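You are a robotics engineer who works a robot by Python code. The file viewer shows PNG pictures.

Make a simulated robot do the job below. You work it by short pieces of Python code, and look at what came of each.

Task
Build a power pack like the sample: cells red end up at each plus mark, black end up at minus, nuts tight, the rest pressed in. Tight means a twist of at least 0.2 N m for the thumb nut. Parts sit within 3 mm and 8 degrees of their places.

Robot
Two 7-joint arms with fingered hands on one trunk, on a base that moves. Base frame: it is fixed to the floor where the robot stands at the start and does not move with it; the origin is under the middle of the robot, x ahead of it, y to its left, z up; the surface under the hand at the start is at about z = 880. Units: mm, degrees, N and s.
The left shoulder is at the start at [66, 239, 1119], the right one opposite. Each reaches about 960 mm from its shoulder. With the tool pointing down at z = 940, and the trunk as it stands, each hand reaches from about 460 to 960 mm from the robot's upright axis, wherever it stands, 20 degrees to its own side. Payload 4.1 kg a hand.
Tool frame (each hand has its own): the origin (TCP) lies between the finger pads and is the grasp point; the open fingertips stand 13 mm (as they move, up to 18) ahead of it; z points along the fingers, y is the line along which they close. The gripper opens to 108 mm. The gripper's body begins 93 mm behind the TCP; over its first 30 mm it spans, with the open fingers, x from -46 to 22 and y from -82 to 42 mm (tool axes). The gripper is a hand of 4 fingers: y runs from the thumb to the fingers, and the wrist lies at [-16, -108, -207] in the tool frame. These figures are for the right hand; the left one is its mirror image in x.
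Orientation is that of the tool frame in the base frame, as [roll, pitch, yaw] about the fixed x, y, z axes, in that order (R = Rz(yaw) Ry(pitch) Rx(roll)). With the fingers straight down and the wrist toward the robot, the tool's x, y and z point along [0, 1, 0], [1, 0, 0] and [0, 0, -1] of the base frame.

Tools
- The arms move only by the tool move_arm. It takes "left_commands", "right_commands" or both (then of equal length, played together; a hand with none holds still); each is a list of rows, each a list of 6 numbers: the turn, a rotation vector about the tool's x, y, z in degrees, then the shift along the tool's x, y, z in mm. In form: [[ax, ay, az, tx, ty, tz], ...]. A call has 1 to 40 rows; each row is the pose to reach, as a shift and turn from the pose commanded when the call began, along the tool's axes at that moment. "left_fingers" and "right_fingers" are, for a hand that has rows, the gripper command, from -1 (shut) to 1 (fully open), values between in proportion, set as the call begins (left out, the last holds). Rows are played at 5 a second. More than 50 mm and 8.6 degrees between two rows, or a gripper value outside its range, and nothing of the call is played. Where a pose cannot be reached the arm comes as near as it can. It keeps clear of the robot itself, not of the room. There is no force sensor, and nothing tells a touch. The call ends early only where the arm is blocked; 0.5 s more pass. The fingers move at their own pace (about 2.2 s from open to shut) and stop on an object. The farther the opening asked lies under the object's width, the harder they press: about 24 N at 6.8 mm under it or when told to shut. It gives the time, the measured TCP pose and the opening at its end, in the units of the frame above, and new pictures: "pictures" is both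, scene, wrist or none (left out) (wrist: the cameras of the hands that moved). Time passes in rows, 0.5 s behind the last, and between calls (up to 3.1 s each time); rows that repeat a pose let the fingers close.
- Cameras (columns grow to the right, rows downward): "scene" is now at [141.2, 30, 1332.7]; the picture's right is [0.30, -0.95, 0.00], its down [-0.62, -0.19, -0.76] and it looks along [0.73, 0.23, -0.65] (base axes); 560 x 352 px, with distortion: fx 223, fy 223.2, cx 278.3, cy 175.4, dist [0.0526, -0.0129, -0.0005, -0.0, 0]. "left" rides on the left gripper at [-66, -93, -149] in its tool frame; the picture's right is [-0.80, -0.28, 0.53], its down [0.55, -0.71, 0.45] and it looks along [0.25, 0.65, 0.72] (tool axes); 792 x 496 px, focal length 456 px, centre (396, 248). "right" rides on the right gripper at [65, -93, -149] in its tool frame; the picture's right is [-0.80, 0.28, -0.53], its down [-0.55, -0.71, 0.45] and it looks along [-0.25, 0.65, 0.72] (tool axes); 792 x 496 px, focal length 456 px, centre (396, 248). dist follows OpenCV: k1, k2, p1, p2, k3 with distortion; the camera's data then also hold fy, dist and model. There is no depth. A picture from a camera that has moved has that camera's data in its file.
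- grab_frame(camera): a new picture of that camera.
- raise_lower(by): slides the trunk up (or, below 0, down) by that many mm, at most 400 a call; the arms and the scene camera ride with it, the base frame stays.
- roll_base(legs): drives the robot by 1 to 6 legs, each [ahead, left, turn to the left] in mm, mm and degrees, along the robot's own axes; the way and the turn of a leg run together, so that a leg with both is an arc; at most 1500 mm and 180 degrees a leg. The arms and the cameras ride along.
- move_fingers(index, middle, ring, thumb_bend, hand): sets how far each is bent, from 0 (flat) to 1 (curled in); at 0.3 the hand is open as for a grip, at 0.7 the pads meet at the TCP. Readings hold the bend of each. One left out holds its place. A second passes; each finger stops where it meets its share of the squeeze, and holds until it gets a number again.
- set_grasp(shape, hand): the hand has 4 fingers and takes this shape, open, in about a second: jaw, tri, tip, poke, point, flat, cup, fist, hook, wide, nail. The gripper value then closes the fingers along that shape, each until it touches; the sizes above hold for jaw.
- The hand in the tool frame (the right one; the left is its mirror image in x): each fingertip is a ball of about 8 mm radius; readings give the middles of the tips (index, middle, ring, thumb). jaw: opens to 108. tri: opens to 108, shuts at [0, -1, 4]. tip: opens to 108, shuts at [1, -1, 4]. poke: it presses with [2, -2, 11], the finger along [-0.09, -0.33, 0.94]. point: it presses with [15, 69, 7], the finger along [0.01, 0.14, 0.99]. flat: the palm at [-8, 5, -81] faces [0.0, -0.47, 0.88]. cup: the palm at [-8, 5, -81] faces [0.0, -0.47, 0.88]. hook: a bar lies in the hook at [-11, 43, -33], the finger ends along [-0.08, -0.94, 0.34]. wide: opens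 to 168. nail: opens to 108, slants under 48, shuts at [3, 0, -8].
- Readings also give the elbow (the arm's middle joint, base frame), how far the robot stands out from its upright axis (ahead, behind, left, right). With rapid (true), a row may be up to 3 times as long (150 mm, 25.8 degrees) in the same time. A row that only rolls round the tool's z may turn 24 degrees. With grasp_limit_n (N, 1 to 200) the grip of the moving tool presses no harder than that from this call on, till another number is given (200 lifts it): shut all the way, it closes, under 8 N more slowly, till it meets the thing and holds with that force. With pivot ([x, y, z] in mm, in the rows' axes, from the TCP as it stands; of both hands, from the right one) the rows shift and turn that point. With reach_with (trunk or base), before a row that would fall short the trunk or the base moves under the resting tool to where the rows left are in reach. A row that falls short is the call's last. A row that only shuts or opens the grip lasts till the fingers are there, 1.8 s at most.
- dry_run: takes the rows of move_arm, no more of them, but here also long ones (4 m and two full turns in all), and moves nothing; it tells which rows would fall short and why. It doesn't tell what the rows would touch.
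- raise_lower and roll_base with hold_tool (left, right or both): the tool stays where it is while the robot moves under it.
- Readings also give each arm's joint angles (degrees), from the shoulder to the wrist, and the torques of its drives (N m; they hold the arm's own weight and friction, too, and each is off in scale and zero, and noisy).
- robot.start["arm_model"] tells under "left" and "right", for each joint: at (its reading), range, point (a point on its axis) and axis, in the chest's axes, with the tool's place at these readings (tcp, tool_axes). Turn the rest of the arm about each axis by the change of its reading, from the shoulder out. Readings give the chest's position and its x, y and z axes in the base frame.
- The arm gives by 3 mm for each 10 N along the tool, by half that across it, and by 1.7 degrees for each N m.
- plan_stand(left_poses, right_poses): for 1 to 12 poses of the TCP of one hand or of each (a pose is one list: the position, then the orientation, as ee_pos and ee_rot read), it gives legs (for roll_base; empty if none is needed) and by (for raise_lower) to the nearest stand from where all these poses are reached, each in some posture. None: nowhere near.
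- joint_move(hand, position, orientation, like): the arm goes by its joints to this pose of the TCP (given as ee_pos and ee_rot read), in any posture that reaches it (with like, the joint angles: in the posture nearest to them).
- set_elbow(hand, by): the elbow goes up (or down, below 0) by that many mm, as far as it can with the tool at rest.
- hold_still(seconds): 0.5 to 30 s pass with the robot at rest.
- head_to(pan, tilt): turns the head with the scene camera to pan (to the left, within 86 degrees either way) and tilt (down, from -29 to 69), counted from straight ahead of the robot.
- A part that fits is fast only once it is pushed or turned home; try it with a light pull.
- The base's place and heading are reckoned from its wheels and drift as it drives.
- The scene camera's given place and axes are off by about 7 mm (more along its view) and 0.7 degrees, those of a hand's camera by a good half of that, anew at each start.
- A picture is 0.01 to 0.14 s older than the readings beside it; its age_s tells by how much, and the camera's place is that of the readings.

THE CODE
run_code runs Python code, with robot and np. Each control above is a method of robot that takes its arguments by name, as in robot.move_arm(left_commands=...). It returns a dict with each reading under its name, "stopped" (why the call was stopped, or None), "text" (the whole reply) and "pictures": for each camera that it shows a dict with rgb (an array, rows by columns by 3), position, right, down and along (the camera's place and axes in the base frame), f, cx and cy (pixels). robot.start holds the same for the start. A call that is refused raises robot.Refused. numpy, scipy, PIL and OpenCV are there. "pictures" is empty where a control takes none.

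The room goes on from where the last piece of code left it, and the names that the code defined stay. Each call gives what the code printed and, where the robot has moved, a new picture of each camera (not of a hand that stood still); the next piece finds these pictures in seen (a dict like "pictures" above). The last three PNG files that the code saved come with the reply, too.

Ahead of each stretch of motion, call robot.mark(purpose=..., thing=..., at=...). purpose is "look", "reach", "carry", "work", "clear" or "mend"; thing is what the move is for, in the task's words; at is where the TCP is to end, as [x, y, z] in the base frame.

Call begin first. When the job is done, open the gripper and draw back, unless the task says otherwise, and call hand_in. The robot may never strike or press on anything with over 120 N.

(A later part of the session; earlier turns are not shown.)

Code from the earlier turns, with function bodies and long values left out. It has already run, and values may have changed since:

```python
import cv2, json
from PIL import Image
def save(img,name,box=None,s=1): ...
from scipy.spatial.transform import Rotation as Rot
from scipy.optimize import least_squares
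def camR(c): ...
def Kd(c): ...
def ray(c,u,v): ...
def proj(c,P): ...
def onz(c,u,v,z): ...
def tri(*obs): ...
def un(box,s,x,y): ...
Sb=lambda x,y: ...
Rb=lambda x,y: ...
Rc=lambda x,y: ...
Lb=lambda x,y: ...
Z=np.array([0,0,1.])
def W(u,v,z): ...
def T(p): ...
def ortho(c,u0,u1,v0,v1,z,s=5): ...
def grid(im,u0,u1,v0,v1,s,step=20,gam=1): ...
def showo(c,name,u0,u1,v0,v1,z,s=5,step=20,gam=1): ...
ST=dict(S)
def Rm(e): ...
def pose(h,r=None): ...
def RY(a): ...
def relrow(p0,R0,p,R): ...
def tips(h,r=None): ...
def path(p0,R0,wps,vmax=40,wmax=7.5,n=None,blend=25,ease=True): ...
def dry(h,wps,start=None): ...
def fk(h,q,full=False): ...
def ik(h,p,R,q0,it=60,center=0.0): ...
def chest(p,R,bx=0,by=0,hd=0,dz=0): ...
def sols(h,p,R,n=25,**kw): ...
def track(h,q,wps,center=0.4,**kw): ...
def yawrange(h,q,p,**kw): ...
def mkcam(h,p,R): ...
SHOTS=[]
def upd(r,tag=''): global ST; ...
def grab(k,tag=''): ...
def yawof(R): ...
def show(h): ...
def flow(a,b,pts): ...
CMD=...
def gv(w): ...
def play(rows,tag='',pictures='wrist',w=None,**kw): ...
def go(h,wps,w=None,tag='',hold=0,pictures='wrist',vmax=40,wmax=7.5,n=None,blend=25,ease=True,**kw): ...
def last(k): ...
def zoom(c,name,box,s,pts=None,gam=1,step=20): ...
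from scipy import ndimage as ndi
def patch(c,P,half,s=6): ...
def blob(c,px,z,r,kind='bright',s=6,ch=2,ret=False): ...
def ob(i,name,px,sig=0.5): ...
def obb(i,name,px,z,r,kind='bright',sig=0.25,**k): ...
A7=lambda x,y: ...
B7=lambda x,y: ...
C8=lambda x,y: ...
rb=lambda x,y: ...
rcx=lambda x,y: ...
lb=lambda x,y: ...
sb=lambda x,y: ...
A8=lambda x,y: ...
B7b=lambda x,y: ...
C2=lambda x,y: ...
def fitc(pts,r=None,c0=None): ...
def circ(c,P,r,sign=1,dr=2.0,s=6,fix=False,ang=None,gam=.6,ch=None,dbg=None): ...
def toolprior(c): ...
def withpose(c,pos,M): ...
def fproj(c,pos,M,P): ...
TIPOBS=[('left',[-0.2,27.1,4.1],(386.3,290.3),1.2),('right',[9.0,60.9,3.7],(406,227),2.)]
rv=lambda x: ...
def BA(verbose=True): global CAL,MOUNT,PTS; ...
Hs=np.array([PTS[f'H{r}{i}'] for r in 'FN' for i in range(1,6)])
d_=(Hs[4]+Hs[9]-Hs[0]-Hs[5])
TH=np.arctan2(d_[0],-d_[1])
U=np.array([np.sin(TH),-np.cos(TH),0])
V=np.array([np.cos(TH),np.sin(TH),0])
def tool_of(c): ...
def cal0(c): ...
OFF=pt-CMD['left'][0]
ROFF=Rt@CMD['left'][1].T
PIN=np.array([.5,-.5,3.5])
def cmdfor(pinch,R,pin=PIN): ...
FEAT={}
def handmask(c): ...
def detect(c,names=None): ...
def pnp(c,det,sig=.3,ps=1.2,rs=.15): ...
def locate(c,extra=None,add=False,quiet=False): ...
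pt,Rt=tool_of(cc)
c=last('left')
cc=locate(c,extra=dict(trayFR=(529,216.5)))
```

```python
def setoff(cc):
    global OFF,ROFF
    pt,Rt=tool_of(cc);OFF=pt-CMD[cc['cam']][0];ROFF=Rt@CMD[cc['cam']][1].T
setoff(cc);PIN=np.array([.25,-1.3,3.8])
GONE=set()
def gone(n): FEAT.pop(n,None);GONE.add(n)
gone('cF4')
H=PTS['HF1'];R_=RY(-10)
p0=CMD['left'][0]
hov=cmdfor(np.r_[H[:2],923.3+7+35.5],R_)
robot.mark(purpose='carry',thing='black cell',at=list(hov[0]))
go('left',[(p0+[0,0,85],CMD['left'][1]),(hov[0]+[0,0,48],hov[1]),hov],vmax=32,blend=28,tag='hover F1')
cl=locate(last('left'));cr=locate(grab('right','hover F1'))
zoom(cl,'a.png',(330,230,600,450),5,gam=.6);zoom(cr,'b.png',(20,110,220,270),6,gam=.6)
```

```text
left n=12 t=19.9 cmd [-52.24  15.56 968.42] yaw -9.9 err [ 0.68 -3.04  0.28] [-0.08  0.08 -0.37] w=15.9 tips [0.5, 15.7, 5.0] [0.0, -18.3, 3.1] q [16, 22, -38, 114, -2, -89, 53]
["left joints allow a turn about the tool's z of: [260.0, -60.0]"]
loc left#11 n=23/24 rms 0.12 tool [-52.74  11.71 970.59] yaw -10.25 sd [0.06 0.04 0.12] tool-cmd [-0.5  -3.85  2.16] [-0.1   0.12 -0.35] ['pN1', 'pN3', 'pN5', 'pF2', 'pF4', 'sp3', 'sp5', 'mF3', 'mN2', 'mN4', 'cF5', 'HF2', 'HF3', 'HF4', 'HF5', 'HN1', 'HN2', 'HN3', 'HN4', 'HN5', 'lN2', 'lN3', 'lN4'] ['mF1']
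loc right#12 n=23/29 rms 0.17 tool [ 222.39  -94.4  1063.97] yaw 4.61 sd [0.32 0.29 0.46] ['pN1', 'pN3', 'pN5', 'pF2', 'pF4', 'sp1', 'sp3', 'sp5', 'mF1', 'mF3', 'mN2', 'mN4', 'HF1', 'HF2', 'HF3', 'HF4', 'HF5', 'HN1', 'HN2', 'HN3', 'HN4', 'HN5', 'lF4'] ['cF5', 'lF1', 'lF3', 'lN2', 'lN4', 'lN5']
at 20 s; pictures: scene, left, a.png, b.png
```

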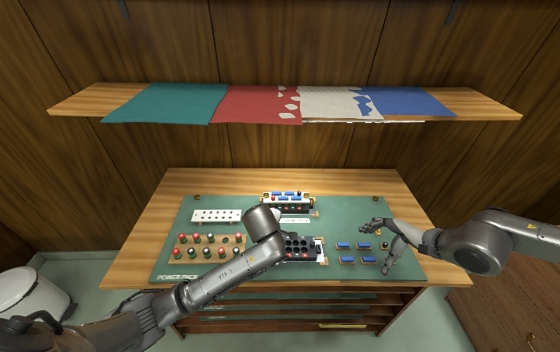

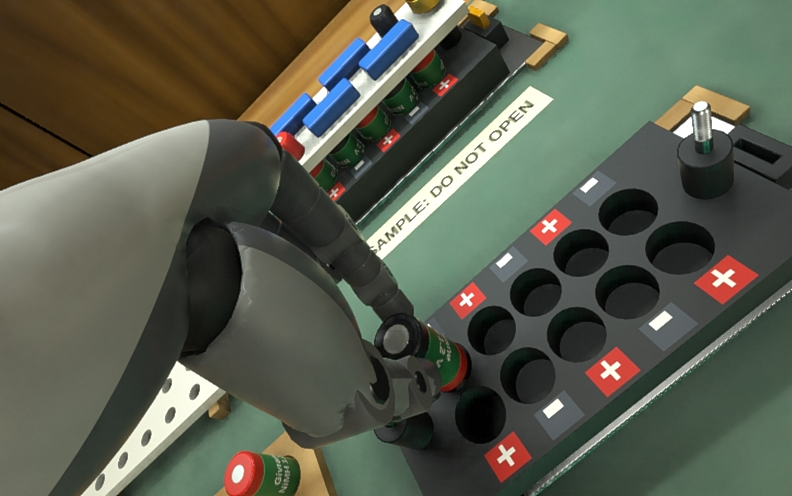

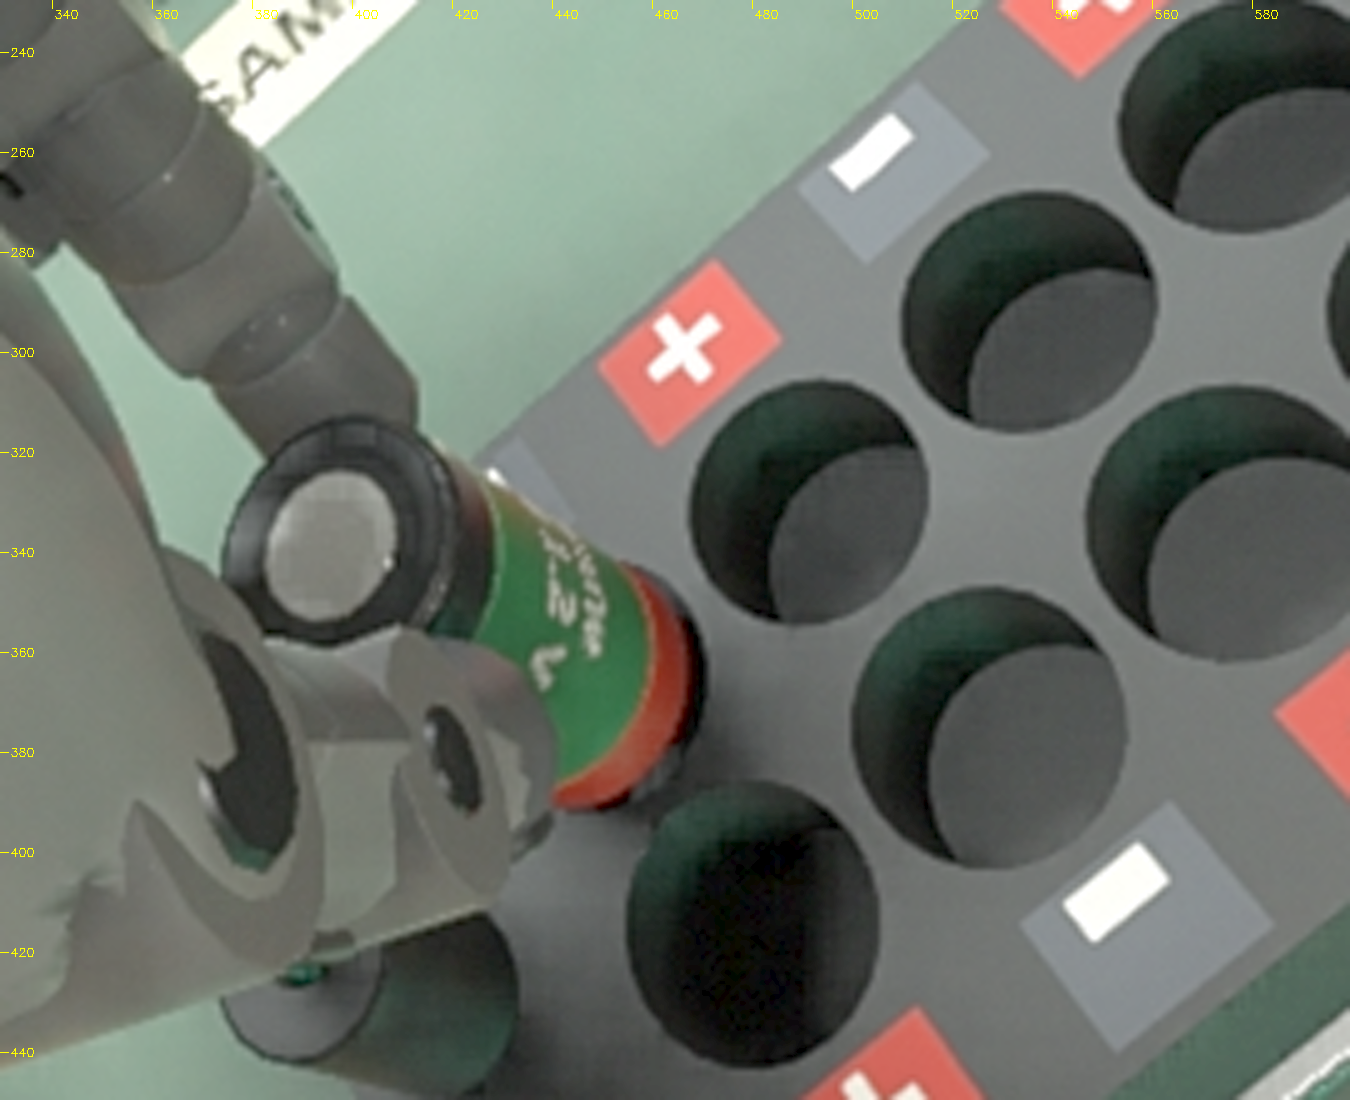

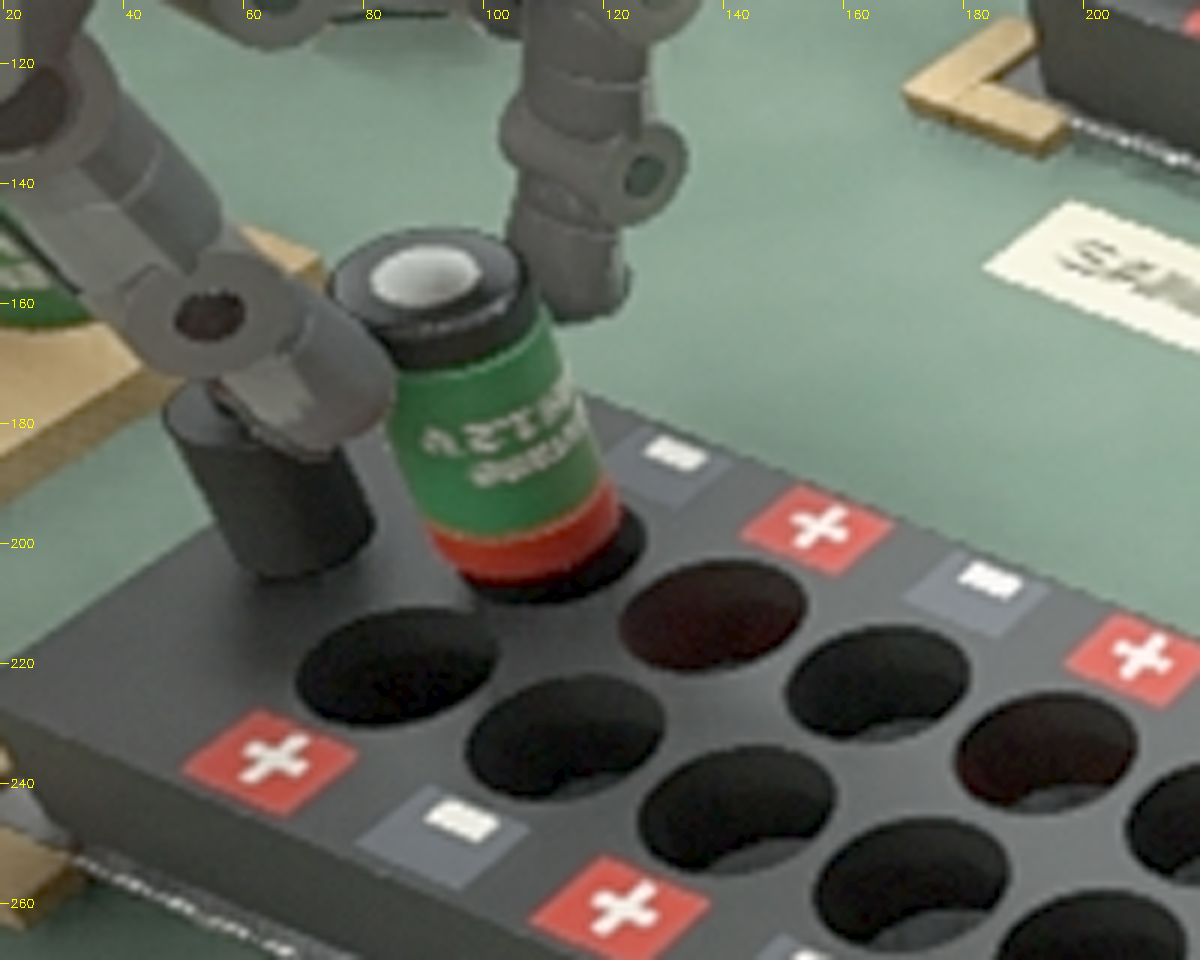

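```python
cl=locate(SHOTS[11],add=True,quiet=True)
TIPOBS[0]=('left',[-0.2,27.1,4.1],(386.3,290.3),1.5)
BA()
cl=locate(SHOTS[11]);CR=locate(SHOTS[12]);
def wc(c): return withpose(c,CR['position'],camR(CR))   # right camera at its waiting place
def ringpts(c,P,r,ch,sign,dr=2.5,ang=None,minrel=.4):
    """edge pixels of the near half of a ring on a standing cylinder"""
    P=np.array(P,float);d=c['position']-P;a0=np.degrees(np.arctan2(d@V,d@U))
    A=np.radians(a0+(np.arange(-70,71,4) if ang is None else np.array(ang)));hs=np.arange(-dr,dr,.1)
    X=P+r*(np.outer(np.cos(A),U)+np.outer(np.sin(A),V))
    XX=X[:,None,:]+hs[None,:,None]*Z;q=proj(c,XX.reshape(-1,3))
    g=ndi.gaussian_filter(c['rgb'].astype(float)@np.array(ch,float),.6)
    val=ndi.map_coordinates(g,[q[:,1],q[:,0]],order=3,prefilter=True).reshape(len(A),-1)
    G=np.gradient(val,axis=1)*sign;k=G.argmax(1);mx=G.max(1);ok=(k>0)&(k<len(hs)-1)&(mx>minrel*np.percentile(mx,80))
    return q.reshape(len(A),-1,2)[np.arange(len(A)),k][ok]
def rays(c,q):
    n=np.c_[(q[:,0]-c['cx'])/c['f'],(q[:,1]-c['cy'])/c['f'],np.ones(len(q))];return n@camR(c).T
def fitring(cs,qs,P,r,free_r=False,zp=None):
    ds=[rays(c,q) for c,q in zip(cs,qs)]
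    def f(x):
        o=[]
        for c,d in zip(cs,ds):
            X=c['position']+d*((x[2]-c['position'][2])/d[:,2])[:,None];o.append(np.hypot(*(X[:,:2]-x[:2]).T)-(x[3] if free_r else r))
        if zp: o.append([(x[2]-zp[0])/zp[1]*.15*3])
        return np.concatenate(o)
    o=least_squares(f,np.r_[P,r] if free_r else P,loss='cauchy',f_scale=.25);return o.x,np.median(np.abs(o.fun)),[len(q) for q in qs]
pt,Rt=tool_of(cl);top0=pt+Rt@np.array([.25,-1.3,-3.2])
ql=blob(cl,proj(cl,top0)[0],top0[2],5.8);qr=blob(CR,proj(CR,top0)[0],top0[2],5.8)
top,e=tri((cl,*ql),(CR,*qr));print('top',T(top),e,'in tool',Rt.T@(top-pt))
for nm,dz_,ch,sg in (('upper',-7,[-1,2,-1],-1),('lower',-35.5,[-1,1,0],1)):
    P=top+[0,0,dz_];qs=[ringpts(c,P,11.1,ch,sg,dr=3.5) for c in (cl,CR)]
    x,e,n=fitring((cl,CR),qs,P,11.1,True);print(nm,T(x[:3]),x[3],e,n)
    x,e,n=fitring((cl,CR),qs,P,11.1);print(nm,T(x[:3]),e,n)
for n in ('HN2','HN3','HF3','HF2'):
    o=[]
    for z in np.arange(898,912,1.):
        d=cl['position']-PTS[n];a0=np.degrees(np.arctan2(-d@V,-d@U))
        P,rr,q=circ(cl,np.r_[PTS[n][:2],z],11.95,sign=-1,fix=True,dr=1.5,ang=a0+np.arange(-45,46,3));o.append((z,round(float(np.linalg.norm((P-PTS[n])[:2])),1),round(float(q),1)))
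    print(n,[x for x in o if x[2]>.7])
zoom(cl,'a.png',(360,300,480,410),8,qs[0],gam=.6);zoom(CR,'b.png',(60,135,140,220),10,qs[1],gam=.6)
```

```text
mount [-0.12  0.21  0.55 -0.02 -0.14  0.8 ] [-5.73  5.95  3.42  0.04 -0.05  0.04] sd [0.84 1.1  1.27 0.12 0.1  0.11 0.99 1.36 1.4  0.12 0.14 0.13]
0 scene [-6.59  2.09 10.32 -1.34 -0.34 -0.07] rms 0.24 []
1 right [ 0.49 -0.54  0.05  0.02 -0.01  0.  ] rms 0.19 []
2 left [-0.56 -0.02 -0.32  0.02  0.01 -0.  ] rms 0.14 []
7 right [-0.2  -0.08 -0.24 -0.01  0.01 -0.  ] rms 0.24 [('slidNL', [0.1, 1.0])]
8 left [ 0.35 -0.27 -0.52 -0.04 -0.02  0.02] rms 0.14 []
9 left [ 0.26  0.32  0.66  0.06 -0.01 -0.06] rms 0.06 []
11 left [-0.27  0.58  0.27  0.01  0.03  0.01] rms 0.05 []
loc left#11 n=23/24 rms 0.05 tool [-51.97  11.92 969.47] yaw -10.20 sd [0.06 0.04 0.11] tool-cmd [ 0.27 -3.64  1.05] [-0.06  0.07 -0.3 ] ['pN1', 'pN3', 'pN5', 'pF2', 'pF4', 'sp3', 'sp5', 'mF3', 'mN2', 'mN4', 'cF5', 'HF2', 'HF3', 'HF4', 'HF5', 'HN1', 'HN2', 'HN3', 'HN4', 'HN5', 'lN2', 'lN3', 'lN4'] ['mF1']
loc right#12 n=22/29 rms 0.22 tool [ 223.5   -94.1  1063.82] yaw 4.73 sd [0.33 0.32 0.52] ['pN1', 'pN3', 'pN5', 'pF2', 'pF4', 'sp1', 'sp3', 'sp5', 'mF1', 'mF3', 'mN2', 'mN4', 'HF2', 'HF3', 'HF4', 'HF5', 'HN1', 'HN2', 'HN3', 'HN4', 'HN5', 'lF2'] ['cF5', 'lF1', 'lF3', 'lF4', 'lN2', 'lN4', 'lN5']
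top [-52.61  10.66 973.3 ] [0.06 0.06] in tool [ 0.4  -1.37 -3.83]
upper [-54.56  11.52 965.81] 13.11935102883559 0.09114018137180935 [16, 28]
upper [-52.6   10.71 965.78] 0.14923141346145652 [16, 28]
lower [-53.13  10.95 937.73] 11.45300705807862 0.08908148156413276 [29, 36]
lower [-52.91  10.71 937.62] 0.09317359557065252 [29, 36]
HN2 [(np.float64(900.0), 1.4, 1.0), (np.float64(901.0), 1.0, 1.0), (np.float64(902.0), 0.6, 1.0), (np.float64(903.0), 0.1, 1.0), (np.float64(904.0), 0.3, 1.0), (np.float64(905.0), 0.7, 1.0), (np.float64(906.0), 1.2, 1.0), (np.float64(907.0), 1.6, 1.0)]
HN3 [(np.float64(899.0), 1.8, 1.0), (np.float64(900.0), 1.4, 1.0), (np.float64(901.0), 1.0, 1.0), (np.float64(902.0), 0.5, 1.0), (np.float64(903.0), 0.1, 1.0), (np.float64(904.0), 0.3, 1.0), (np.float64(905.0), 0.8, 1.0), (np.float64(906.0), 1.2, 1.0), (np.float64(907.0), 1.6, 1.0)]
HF3 [(np.float64(900.0), 1.8, 1.0), (np.float64(901.0), 1.2, 1.0), (np.float64(902.0), 0.7, 1.0), (np.float64(903.0), 0.1, 1.0), (np.float64(904.0), 0.5, 1.0), (np.float64(905.0), 1.0, 1.0), (np.float64(906.0), 1.5, 1.0)]
HF2 [(np.float64(900.0), 1.8, 1.0), (np.float64(901.0), 1.2, 1.0), (np.float64(902.0), 0.7, 1.0), (np.float64(903.0), 0.1, 1.0), (np.float64(904.0), 0.5, 1.0), (np.float64(905.0), 1.0, 1.0), (np.float64(906.0), 1.6, 1.0)]
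at 20 s; pictures: a.png, b.png
```

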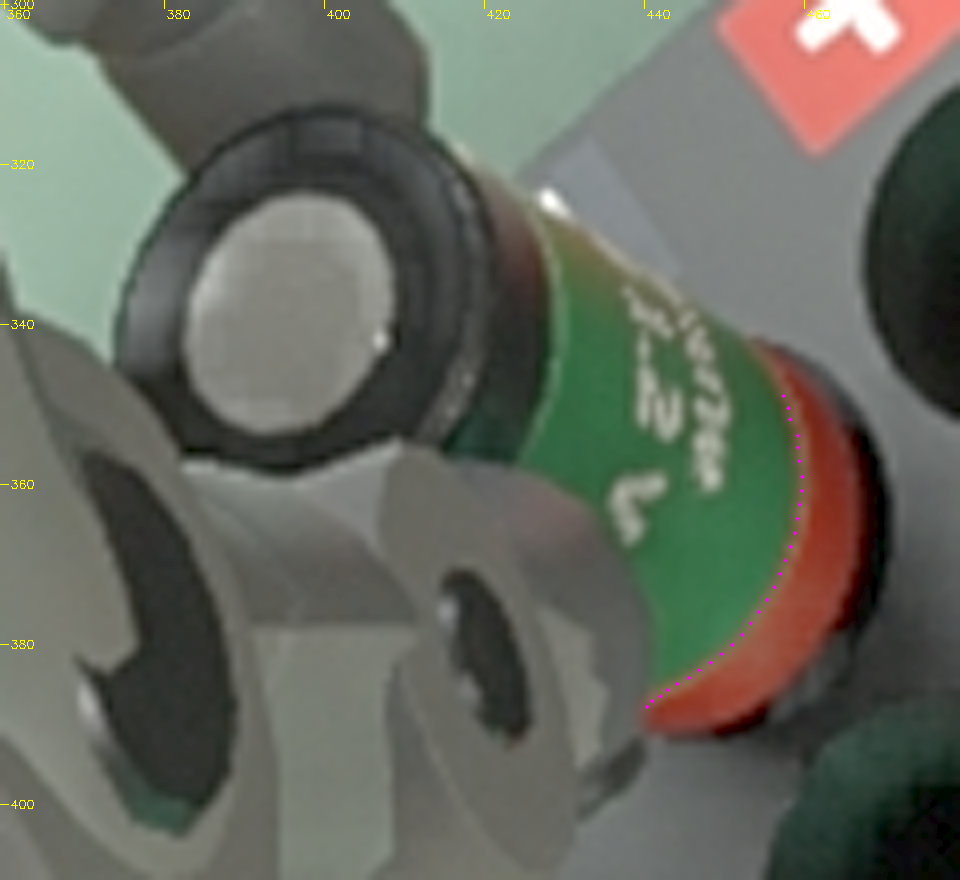

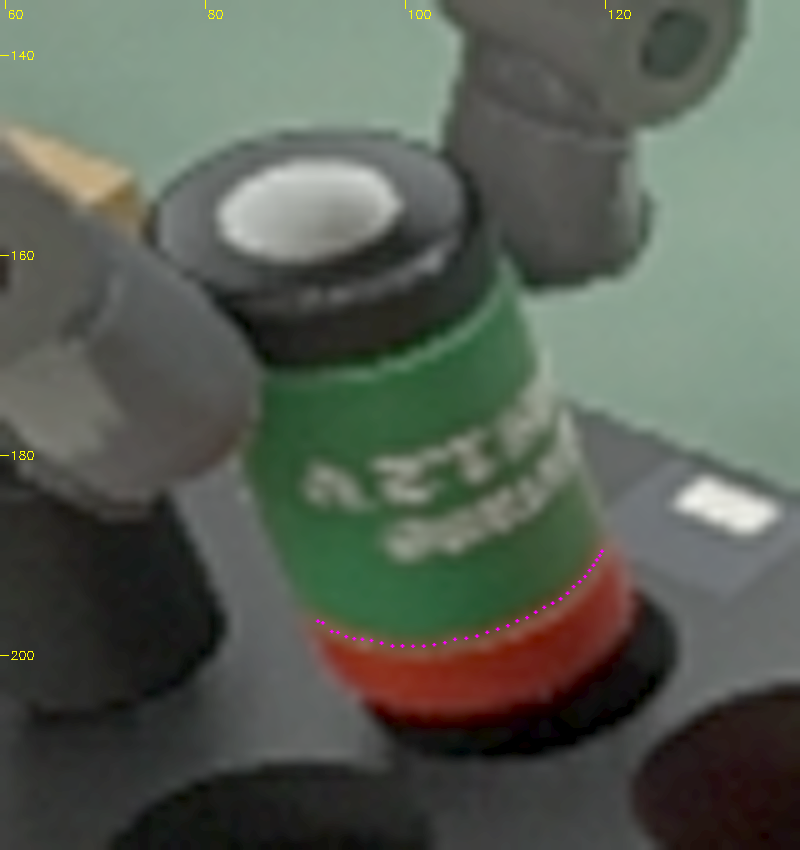

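```python
def cellpose(cl,cr,color,top0=None,dbg=False):
    pt,Rt=tool_of(cl)
    if top0 is None: top0=pt+Rt@np.array([.35,-1.3,-3.6])
    r=5.8 if color=='black' else 4.4
    ql=blob(cl,proj(cl,top0)[0],top0[2],r);qr=blob(cr,proj(cr,top0)[0],top0[2],r)
    top,e=tri((cl,*ql),(cr,*qr))
    if e.max()>.5: print('  top rays disagree',e);top=onz(cl,*ql,top0[2])
    P=top+[0,0,-35.6];ch=[-1,1,0] if color=='black' else [-1,2,-1]
    qs=[ringpts(c,P,11.3,ch,1,dr=3.) for c in (cl,cr)]
    x,e2,n=fitring((cl,cr),qs,P,11.3,zp=(P[2],.3))
    bot=top+(x-top)*43/35.6
    print('  top',T(top),'in tool',Rt.T@(top-pt),'e %.2f'%e[0],'ring',T(x),'e %.2f'%e2,n,'bottom',T(bot))
    if dbg:
        qa=proj(cl,top)[0].astype(int);qb=proj(cr,top)[0].astype(int)
        a=zoom(cl,None,(360,296,480,406),6,np.vstack([qs[0],ql]),gam=.6);b=zoom(cr,None,(qb[0]-45,qb[1]-35,qb[0]+55,qb[1]+75),6,np.vstack([qs[1],qr]),gam=.6)
        Image.fromarray(np.hstack([a,b])).save('a.png')
    return top,bot
top,bot=cellpose(cl,CR,'black');H=PTS['HF1'];print(T(H))
d=np.r_[(H-bot)[:2],H[2]+2.5-bot[2]];print(d)
go('left',[(CMD['left'][0]+d,CMD['left'][1])],n=1,tag='rim F1')
cl=locate(last('left'));cr=wc(grab('right'));top,bot=cellpose(cl,cr,'black',dbg=True);print('miss',T(bot)-T(H))
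```

```text
top [-52.59  10.63 973.33] in tool [ 0.38 -1.39 -3.86] e 0.07 ring [-53.01  10.84 937.71] e 0.10 [29, 36] bottom [-53.1   10.89 930.31]
[-53.53  13.59 922.56]
[ 2.44  1.25 -5.25]
left n=1 t=20.6 cmd [-52.67  18.27 963.18] yaw -9.9 err [ 0.02 -3.29  0.22] [-0.08  0.08 -0.27] w=15.9 tips [0.5, 15.7, 5.0] [0.0, -18.3, 3.1] q [16, 22, -38, 113, -2, -88, 53]
["left joints allow a turn about the tool's z of: [260.0, -70.0]"]
loc left#13 n=23/24 rms 0.05 tool [-52.37  15.07 964.28] yaw -10.20 sd [0.05 0.04 0.11] tool-cmd [ 0.3 -3.2  1.1] [-0.08  0.06 -0.29] ['pN1', 'pN3', 'pN5', 'pF2', 'pF4', 'sp3', 'sp5', 'mF3', 'mN2', 'mN4', 'cF5', 'HF2', 'HF3', 'HF4', 'HF5', 'HN1', 'HN2', 'HN3', 'HN4', 'HN5', 'lN3', 'lN4', 'lN5'] ['mF1']
  top [-52.74  13.29 968.44] in tool [ 0.05 -1.83 -4.16] e 0.01 ring [-53.48  14.11 932.22] e 0.07 [30, 36] bottom [-53.64  14.28 924.69]
miss [-0.11  0.68  2.13]
at 21 s; pictures: scene, left, a.png
```

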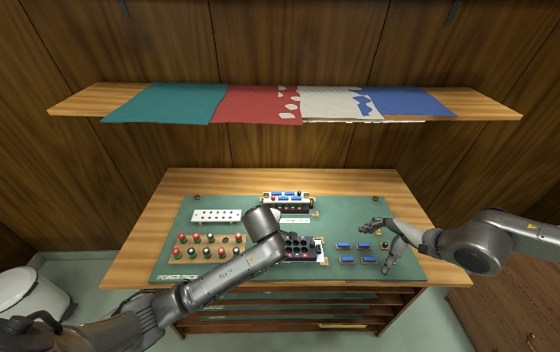

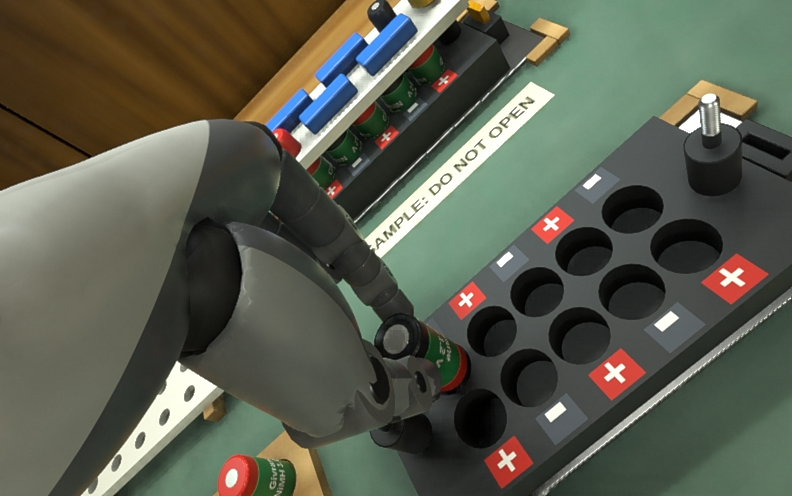

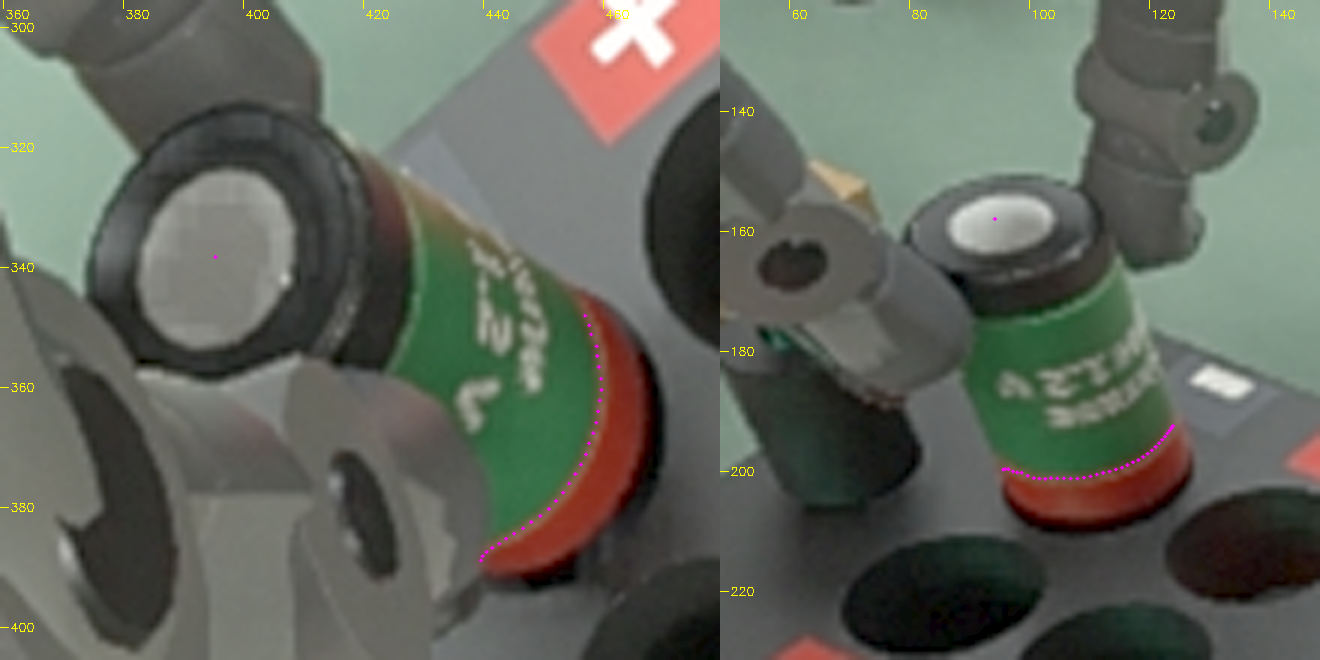

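```python
p0,R0=CMD['left']
go('left',[(p0-0.4*V-[0,0,2],R0),(p0-0.4*V-[0,0,22],R0)],vmax=7,blend=1,tag='in F1')
cl=locate(last('left'));cr=wc(grab('right'))
def celltop(cl,cr,color,top0=None):
    pt,Rt=tool_of(cl)
    if top0 is None: top0=pt+Rt@np.array([.35,-1.3,-3.6])
    r=5.8 if color=='black' else 4.4
    ql=blob(cl,proj(cl,top0)[0],top0[2],r);qr=blob(cr,proj(cr,top0)[0],top0[2],r)
    top,e=tri((cl,*ql),(cr,*qr));print('  top',T(top),'in tool',Rt.T@(top-pt),'e %.2f'%e[0],'px',ql);return top
top=celltop(cl,cr,'black');zoom(cr,'a.png',(20,110,220,270),5,gam=.6)
```

```text
left n=5 t=22.1 cmd [-52.67  17.87 941.18] yaw -9.9 err [ 0.24 -2.54  0.12] [-0.08  0.08 -0.27] w=17.2 tips [-0.4, 15.3, 3.6] [1.6, -18.1, 3.9] q [14, 22, -38, 111, -3, -84, 54]
["left joints allow a turn about the tool's z of: [260.0, -70.0]"]
loc left#15 n=19/19 rms 0.07 tool [-52.67  15.32 942.61] yaw -10.19 sd [0.05 0.04 0.1 ] tool-cmd [-0.01 -2.55  1.43] [-0.03  0.08 -0.29] ['pN1', 'pN3', 'pN5', 'pF2', 'pF4', 'sp3', 'sp5', 'mF3', 'mN2', 'mN4', 'cF5', 'HF2', 'HF3', 'HF4', 'HF5', 'HN2', 'HN3', 'HN4', 'HN5'] []
  top [-53.52  14.03 945.96] in tool [ 0.6  -1.42 -3.35] e 0.03 px [395.11 338.79]
at 22 s; pictures: scene, left, a.png
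```

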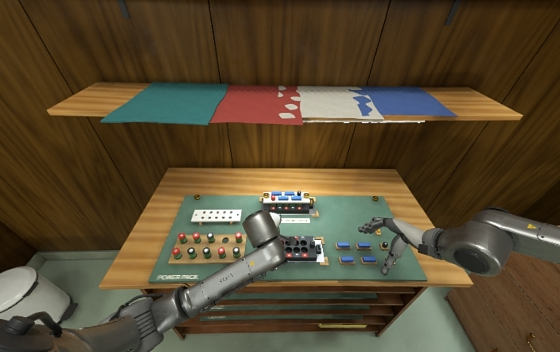

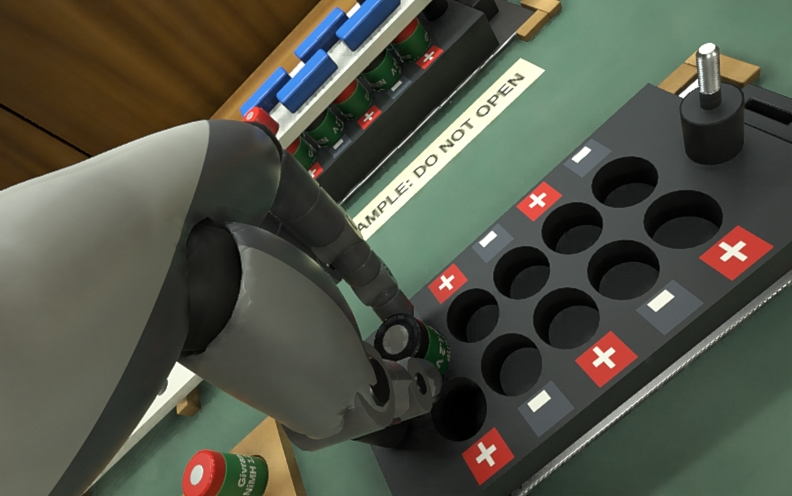

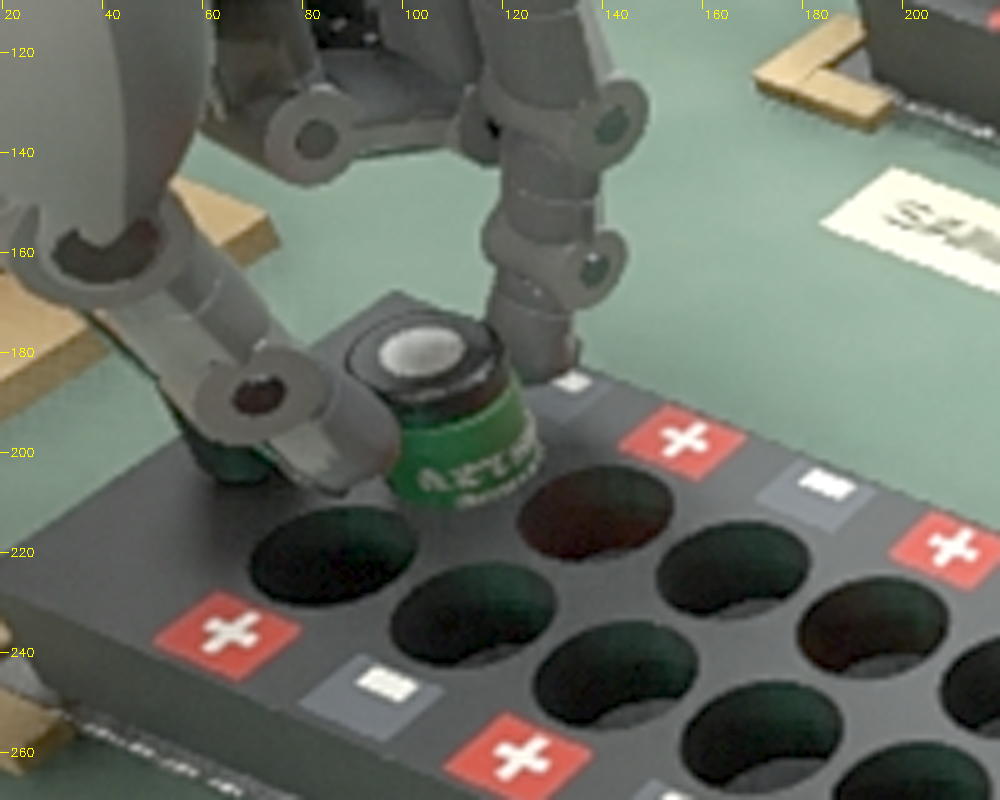

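```python
OFFS=[]   # (hand, cmd pos, yaw, offset, rot offset)
def learn(cc):
    h=cc['cam'];p,R=tool_of(cc);pc,Rc_=cc['cmd'][h]
    OFFS.append((h,pc,yawof(Rc_),p-pc,Rot.from_matrix(R@Rc_.T).as_rotvec(degrees=True)))
for i in (9,11,13): learn(locate(SHOTS[i],quiet=True,extra=dict(trayFR=(529,216.5)) if i==9 else None))
def predoff(h,p,a):
    E=[o for o in OFFS if o[0]==h]
    w=np.array([(1+.15*k)/(np.sum((o[1]-p)**2)+(2.5*(o[2]-a))**2+25**2)**2 for k,o in enumerate(E)]);w/=w.sum()
    return w@np.array([o[3] for o in E]),w@np.array([o[4] for o in E])
def aim(h,P,R,pin):
    p=np.array(P)-R@pin;o,ro=predoff(h,p,yawof(R));return p-o,rv(-ro)@R
PIN=np.array([.3,-1.3,3.8]);DEPTH=6.0
COLOR={n:('red' if n in('cF1','cF2','cF5','cN1','cN4') else 'black') for n in PTS if n[0]=='c'}
def to_cell(n,a,rel=34,first_up=30):
    p0,R0=CMD['left'];tg=aim('left',PTS[n]-[0,0,DEPTH],RY(a),PIN)
    robot.mark(purpose='clear',thing='cell in the holder',at=list(p0+[0,0,first_up]))
    play({'left':[CMD['left']]},'release','none',w={'left':rel})
    robot.mark(purpose='reach',thing=COLOR[n]+' cell',at=list(tg[0]))
    go('left',[(np.r_[p0[:2],max(p0[2]+40,1000)],R0),(np.r_[tg[0][:2],992],tg[1]),tg],w=36,vmax=34,blend=24,tag='at '+n)
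    cc=locate(last('left'));learn(cc);pt,Rt=tool_of(cc)
    q=blob(cc,proj(cc,PTS[n])[0],PTS[n][2],FEAT[n][1]);P=onz(cc,*q,PTS[n][2])
    e=Rt.T@(P-[0,0,DEPTH]-pt)-PIN;print('cell minus pinch (tool)',e,'cell vs map',T(P)-T(PTS[n]));return cc,e
cc,e=to_cell('cF5',-45)
zoom(wc(grab('right')),'a.png',(0,80,260,290),5,gam=.6)
```

```text
left n=1 t=23.7 cmd [-52.67  17.87 941.18] yaw -9.9 err [-0.51 -3.55 -1.18] [-0.08  0.08 -0.27] w=32.7 tips [-0.7, 24.9, 4.9] [2.0, -24.4, 3.6] q [14, 22, -38, 111, -3, -84, 54]
["left joints allow a turn about the tool's z of: [260.0, -70.0]"]
left n=10 t=26.3 cmd [-177.8    43.29  933.11] yaw -44.9 err [-0.14 -2.87 -0.81] [ 0.04  0.16 -0.08] w=33.5 tips [-0.7, 24.9, 4.9] [1.9, -26.2, 3.8] q [8, 45, -28, 114, 35, -59, 14]
["left joints allow a turn about the tool's z of: [210.0, -140.0]"]
loc left#17 n=15/15 rms 0.26 tool [-178.27   40.84  933.18] yaw -45.13 sd [0.06 0.07 0.1 ] tool-cmd [-0.47 -2.46  0.08] [ 0.11  0.03 -0.23] ['pN1', 'sp1', 'sp3', 'sp5', 'mF1', 'mF3', 'mN2', 'cF5', 'cN5', 'HF2', 'HN1', 'HN2', 'lF3', 'lF4', 'lN4'] []
cell minus pinch (tool) [-0.13 -0.13 -0.01] cell vs map [ 0.08 -0.3   0.  ]
at 26 s; pictures: scene, left, a.png
```

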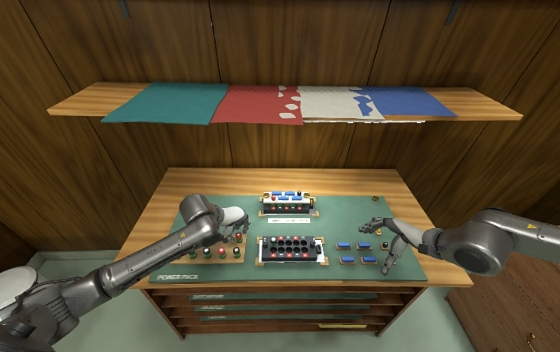

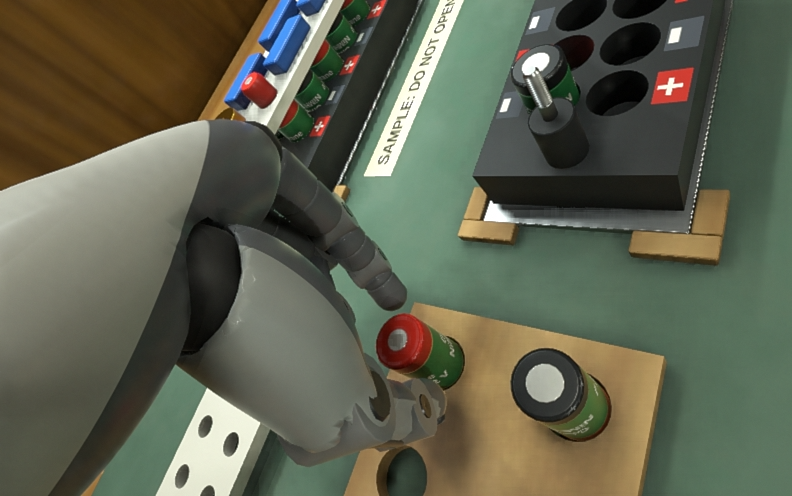

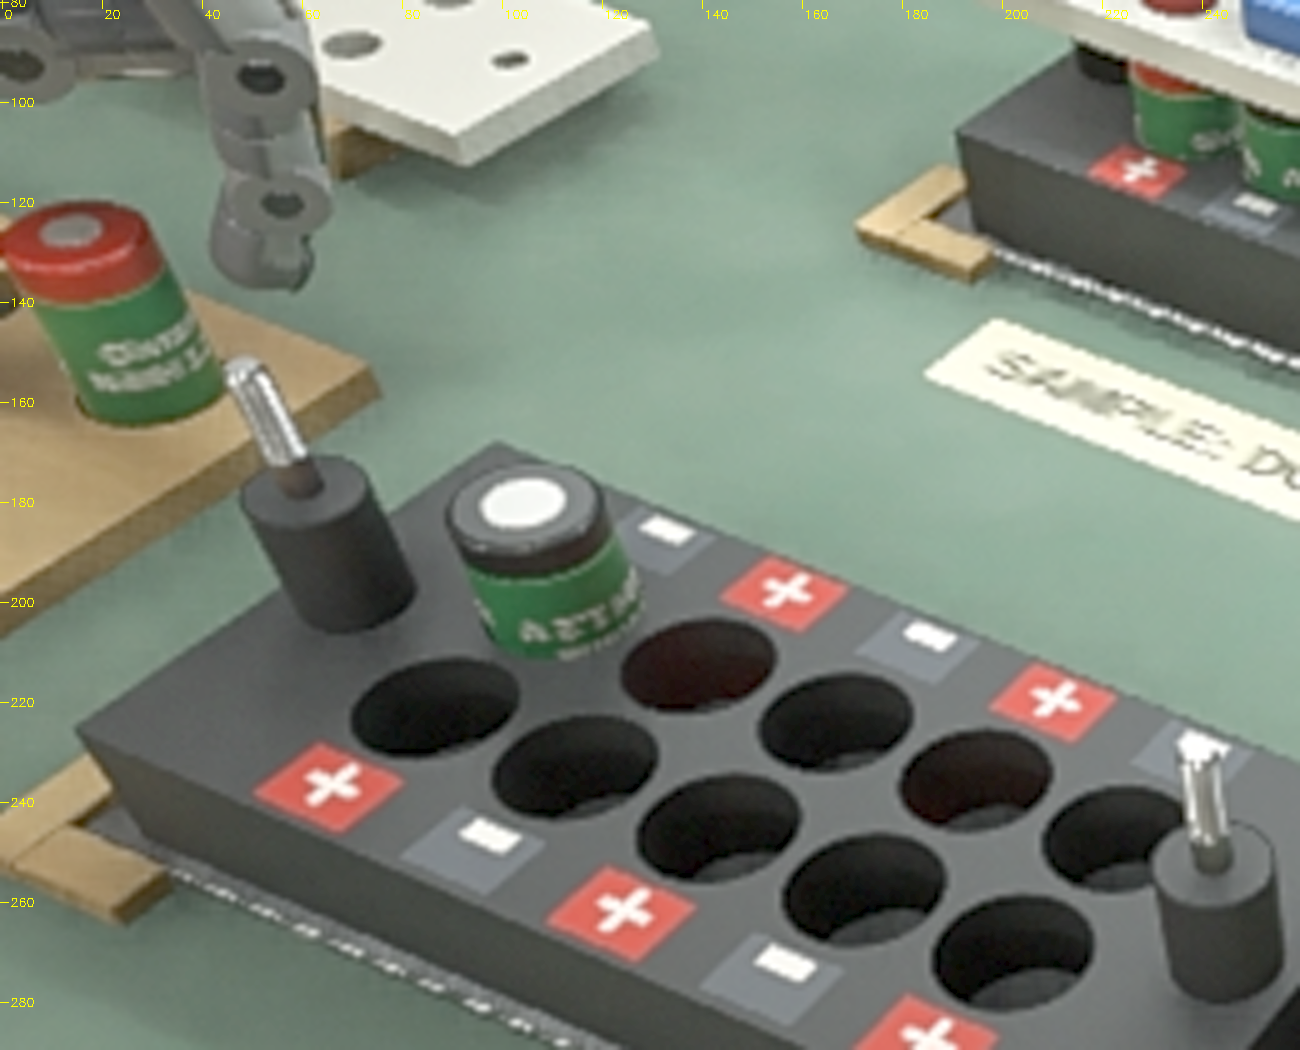

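```python
locate(last('left'),add=True,quiet=True);BA(False);CR=locate(SHOTS[12],quiet=True)
FEAT.pop('HF1',None)
def carry_cell(n,hole,a):
    robot.mark(purpose='carry',thing=COLOR[n]+' cell',at=list(PTS[hole]+[0,0,20]))
    play({'left':[CMD['left']]},'closed','none',w={'left':0},grasp_limit_n=10)
    gone(n);p0,R0=CMD['left'];H=PTS[hole]
    hov=aim('left',H+[0,0,4+43-DEPTH],RY(a),PIN)
    go('left',[(np.r_[p0[:2],1015],R0),(np.r_[hov[0][:2],1026],hov[1]),hov],vmax=32,blend=26,tag='hover '+hole)
    cl=locate(last('left'));learn(cl);cr=wc(grab('right'))
    top,bot=cellpose2(cl,cr,COLOR[n]);print('miss',T(bot)-T(H));return cl,cr,top,bot
def cellpose2(cl,cr,color,dbg=True):
    pt,Rt=tool_of(cl);top0=pt+Rt@(PIN-[0,0,DEPTH]);r=5.8 if color=='black' else 4.4
    ql=blob(cl,proj(cl,top0)[0],top0[2],r);qr=blob(cr,proj(cr,top0)[0],top0[2],r)
    t3,e=tri((cl,*ql),(cr,*qr));zt=top0[2] if (e.max()>.4 or abs(t3[2]-top0[2])>2.5) else (top0[2]+t3[2])/2
    top=onz(cl,*ql,zt)
    P=top+[0,0,-35.6];ch=[-1,1,0] if color=='black' else [-1,2,-1]
    qs=[ringpts(c,P,11.3,ch,1,dr=3.) for c in (cl,cr)]
    x,e2,n=fitring((cl,cr),qs,P,11.3,zp=(P[2],.1));bot=top+(x-top)*43/35.6
    print('  top',T(top),'in tool',Rt.T@(top-pt),'tri',T(t3),'e %.2f'%e[0],'ring',T(x),'e %.2f'%e2,n)
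    if dbg:
        qb=proj(cr,top)[0].astype(int)
        a=zoom(cl,None,(360,296,490,416),5,np.vstack([qs[0],ql]),gam=.6);b=zoom(cr,None,(qb[0]-55,qb[1]-40,qb[0]+65,qb[1]+80),5,np.vstack([qs[1],qr]),gam=.6)
        Image.fromarray(np.hstack([a,b])).save('a.png')
    return top,bot
cl,cr,top,bot=carry_cell('cF5','HN1',-45)
```

```text
left n=1 t=27.4 cmd [-177.8    43.29  933.11] yaw -44.9 err [ 0.02 -2.71 -0.91] [ 0.04  0.16 -0.08] w=22.1 tips [-0.6, 14.9, 3.6] [1.5, -19.0, 2.7] q [8, 45, -28, 114, 35, -59, 14]
["left joints allow a turn about the tool's z of: [210.0, -140.0]"]
left n=11 t=30.1 cmd [-52.53  -9.61 966.61] yaw -44.7 err [-0.24 -2.19  0.39] [-0.05  0.2  -0.26] w=20.6 tips [-0.6, 14.9, 3.6] [0.7, -18.1, 2.8] q [16, 35, -39, 121, 21, -72, 28]
["left joints allow a turn about the tool's z of: [230.0, -90.0]"]
loc left#19 n=16/16 rms 0.10 tool [-52.83 -12.67 967.83] yaw -45.10 sd [0.17 0.11 0.3 ] tool-cmd [-0.31 -3.06  1.22] [ 0.01  0.06 -0.38] ['pN1', 'pN3', 'pN5', 'pF4', 'mF3', 'mN2', 'mN4', 'HF2', 'HF3', 'HF4', 'HF5', 'HN1', 'HN2', 'HN3', 'HN4', 'HN5'] []
  top [-54.39 -13.05 970.06] in tool [ 0.83 -1.37 -2.23] tri [-54.4  -13.14 970.09] e 0.05 ring [-54.03 -13.49 934.41] e 0.16 [28, 36]
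miss [-0.48  0.02  4.25]
at 30 s; pictures: scene, left, a.png
```

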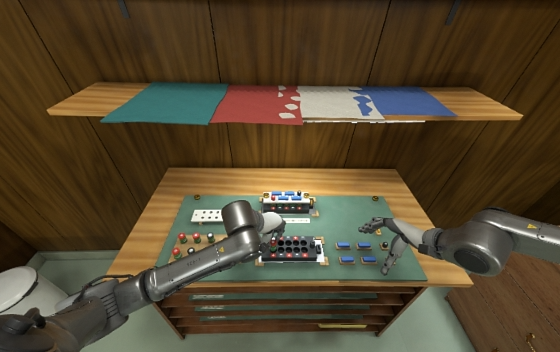

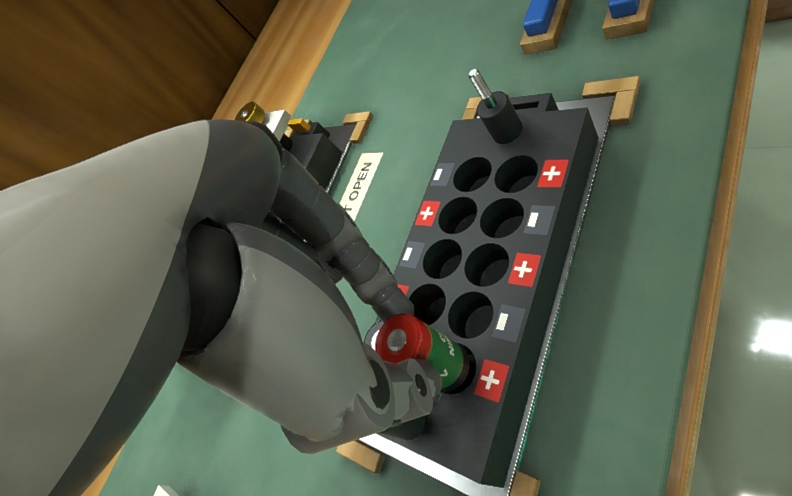

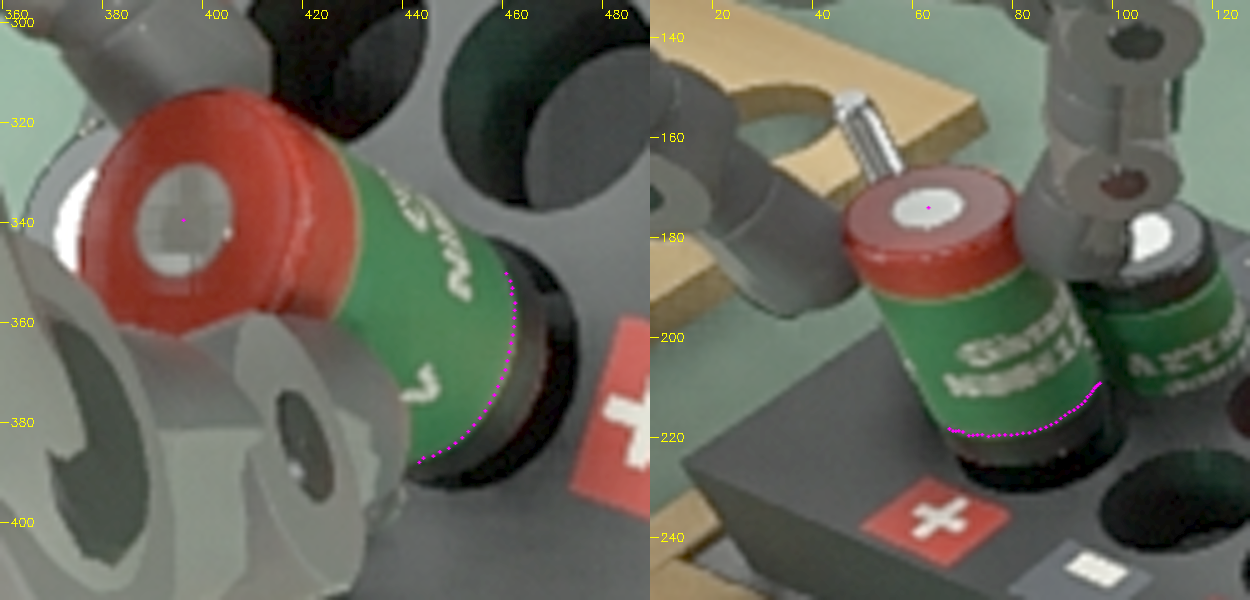

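```python
def insert_cell(hole,bot,color,short=0.3):
    H=PTS[hole];p0,R0=CMD['left'];d=np.r_[(H-bot)[:2],0]-0.25*V+0.1*U
    assert np.linalg.norm(d)<4
    h=bot[2]-H[2]
    rows=[(p0+d-[0,0,max(h-2.2,0)],R0),(p0+d-[0,0,h+2],R0),(p0+d-[0,0,h+8],R0),(p0+d-[0,0,h+(20-short+8)/2+1],R0),(p0+d-[0,0,h+20-short],R0)]
    play({'left':rows},'in '+hole);FEAT.pop(hole,None)
    cl=locate(last('left'));cr=wc(grab('right'));pt,Rt=tool_of(cl)
    top=celltop(cl,cr,color,pt+Rt@(PIN-[0,0,DEPTH]));print('  top over seat',T(top)-T(H+[0,0,23.2]))
    qb=proj(cr,top)[0].astype(int);zoom(cr,'a.png',(max(qb[0]-80,0),qb[1]-70,qb[0]+100,qb[1]+80),5,gam=.6)
    return top-(H+[0,0,23.2])
insert_cell('HN1',bot,'red',short=5)
```

```text
left n=5 t=31.6 cmd [-51.94  -9.88 947.36] yaw -44.7 err [ 0.51 -2.04  1.44] [ 0.02  0.13 -0.26] w=21.2 tips [-0.6, 14.9, 3.6] [0.7, -18.1, 2.8] q [14, 34, -40, 118, 20, -70, 27]
["left joints allow a turn about the tool's z of: [230.0, -100.0]"]
loc left#21 n=14/14 rms 0.11 tool [-51.66 -12.78 949.27] yaw -45.13 sd [0.18 0.08 0.3 ] tool-cmd [ 0.29 -2.9   1.92] [ 0.05  0.04 -0.42] ['pN1', 'pN3', 'pN5', 'pF4', 'mF3', 'mN2', 'mN4', 'HF3', 'HF4', 'HF5', 'HN2', 'HN3', 'HN4', 'HN5'] []
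  top [-53.17 -13.11 951.4 ] in tool [ 0.83 -1.3  -2.13] e 0.09 px [396.11 339.43]
  top over seat [0.3  0.49 5.44]
at 32 s; pictures: scene, left, a.png
```

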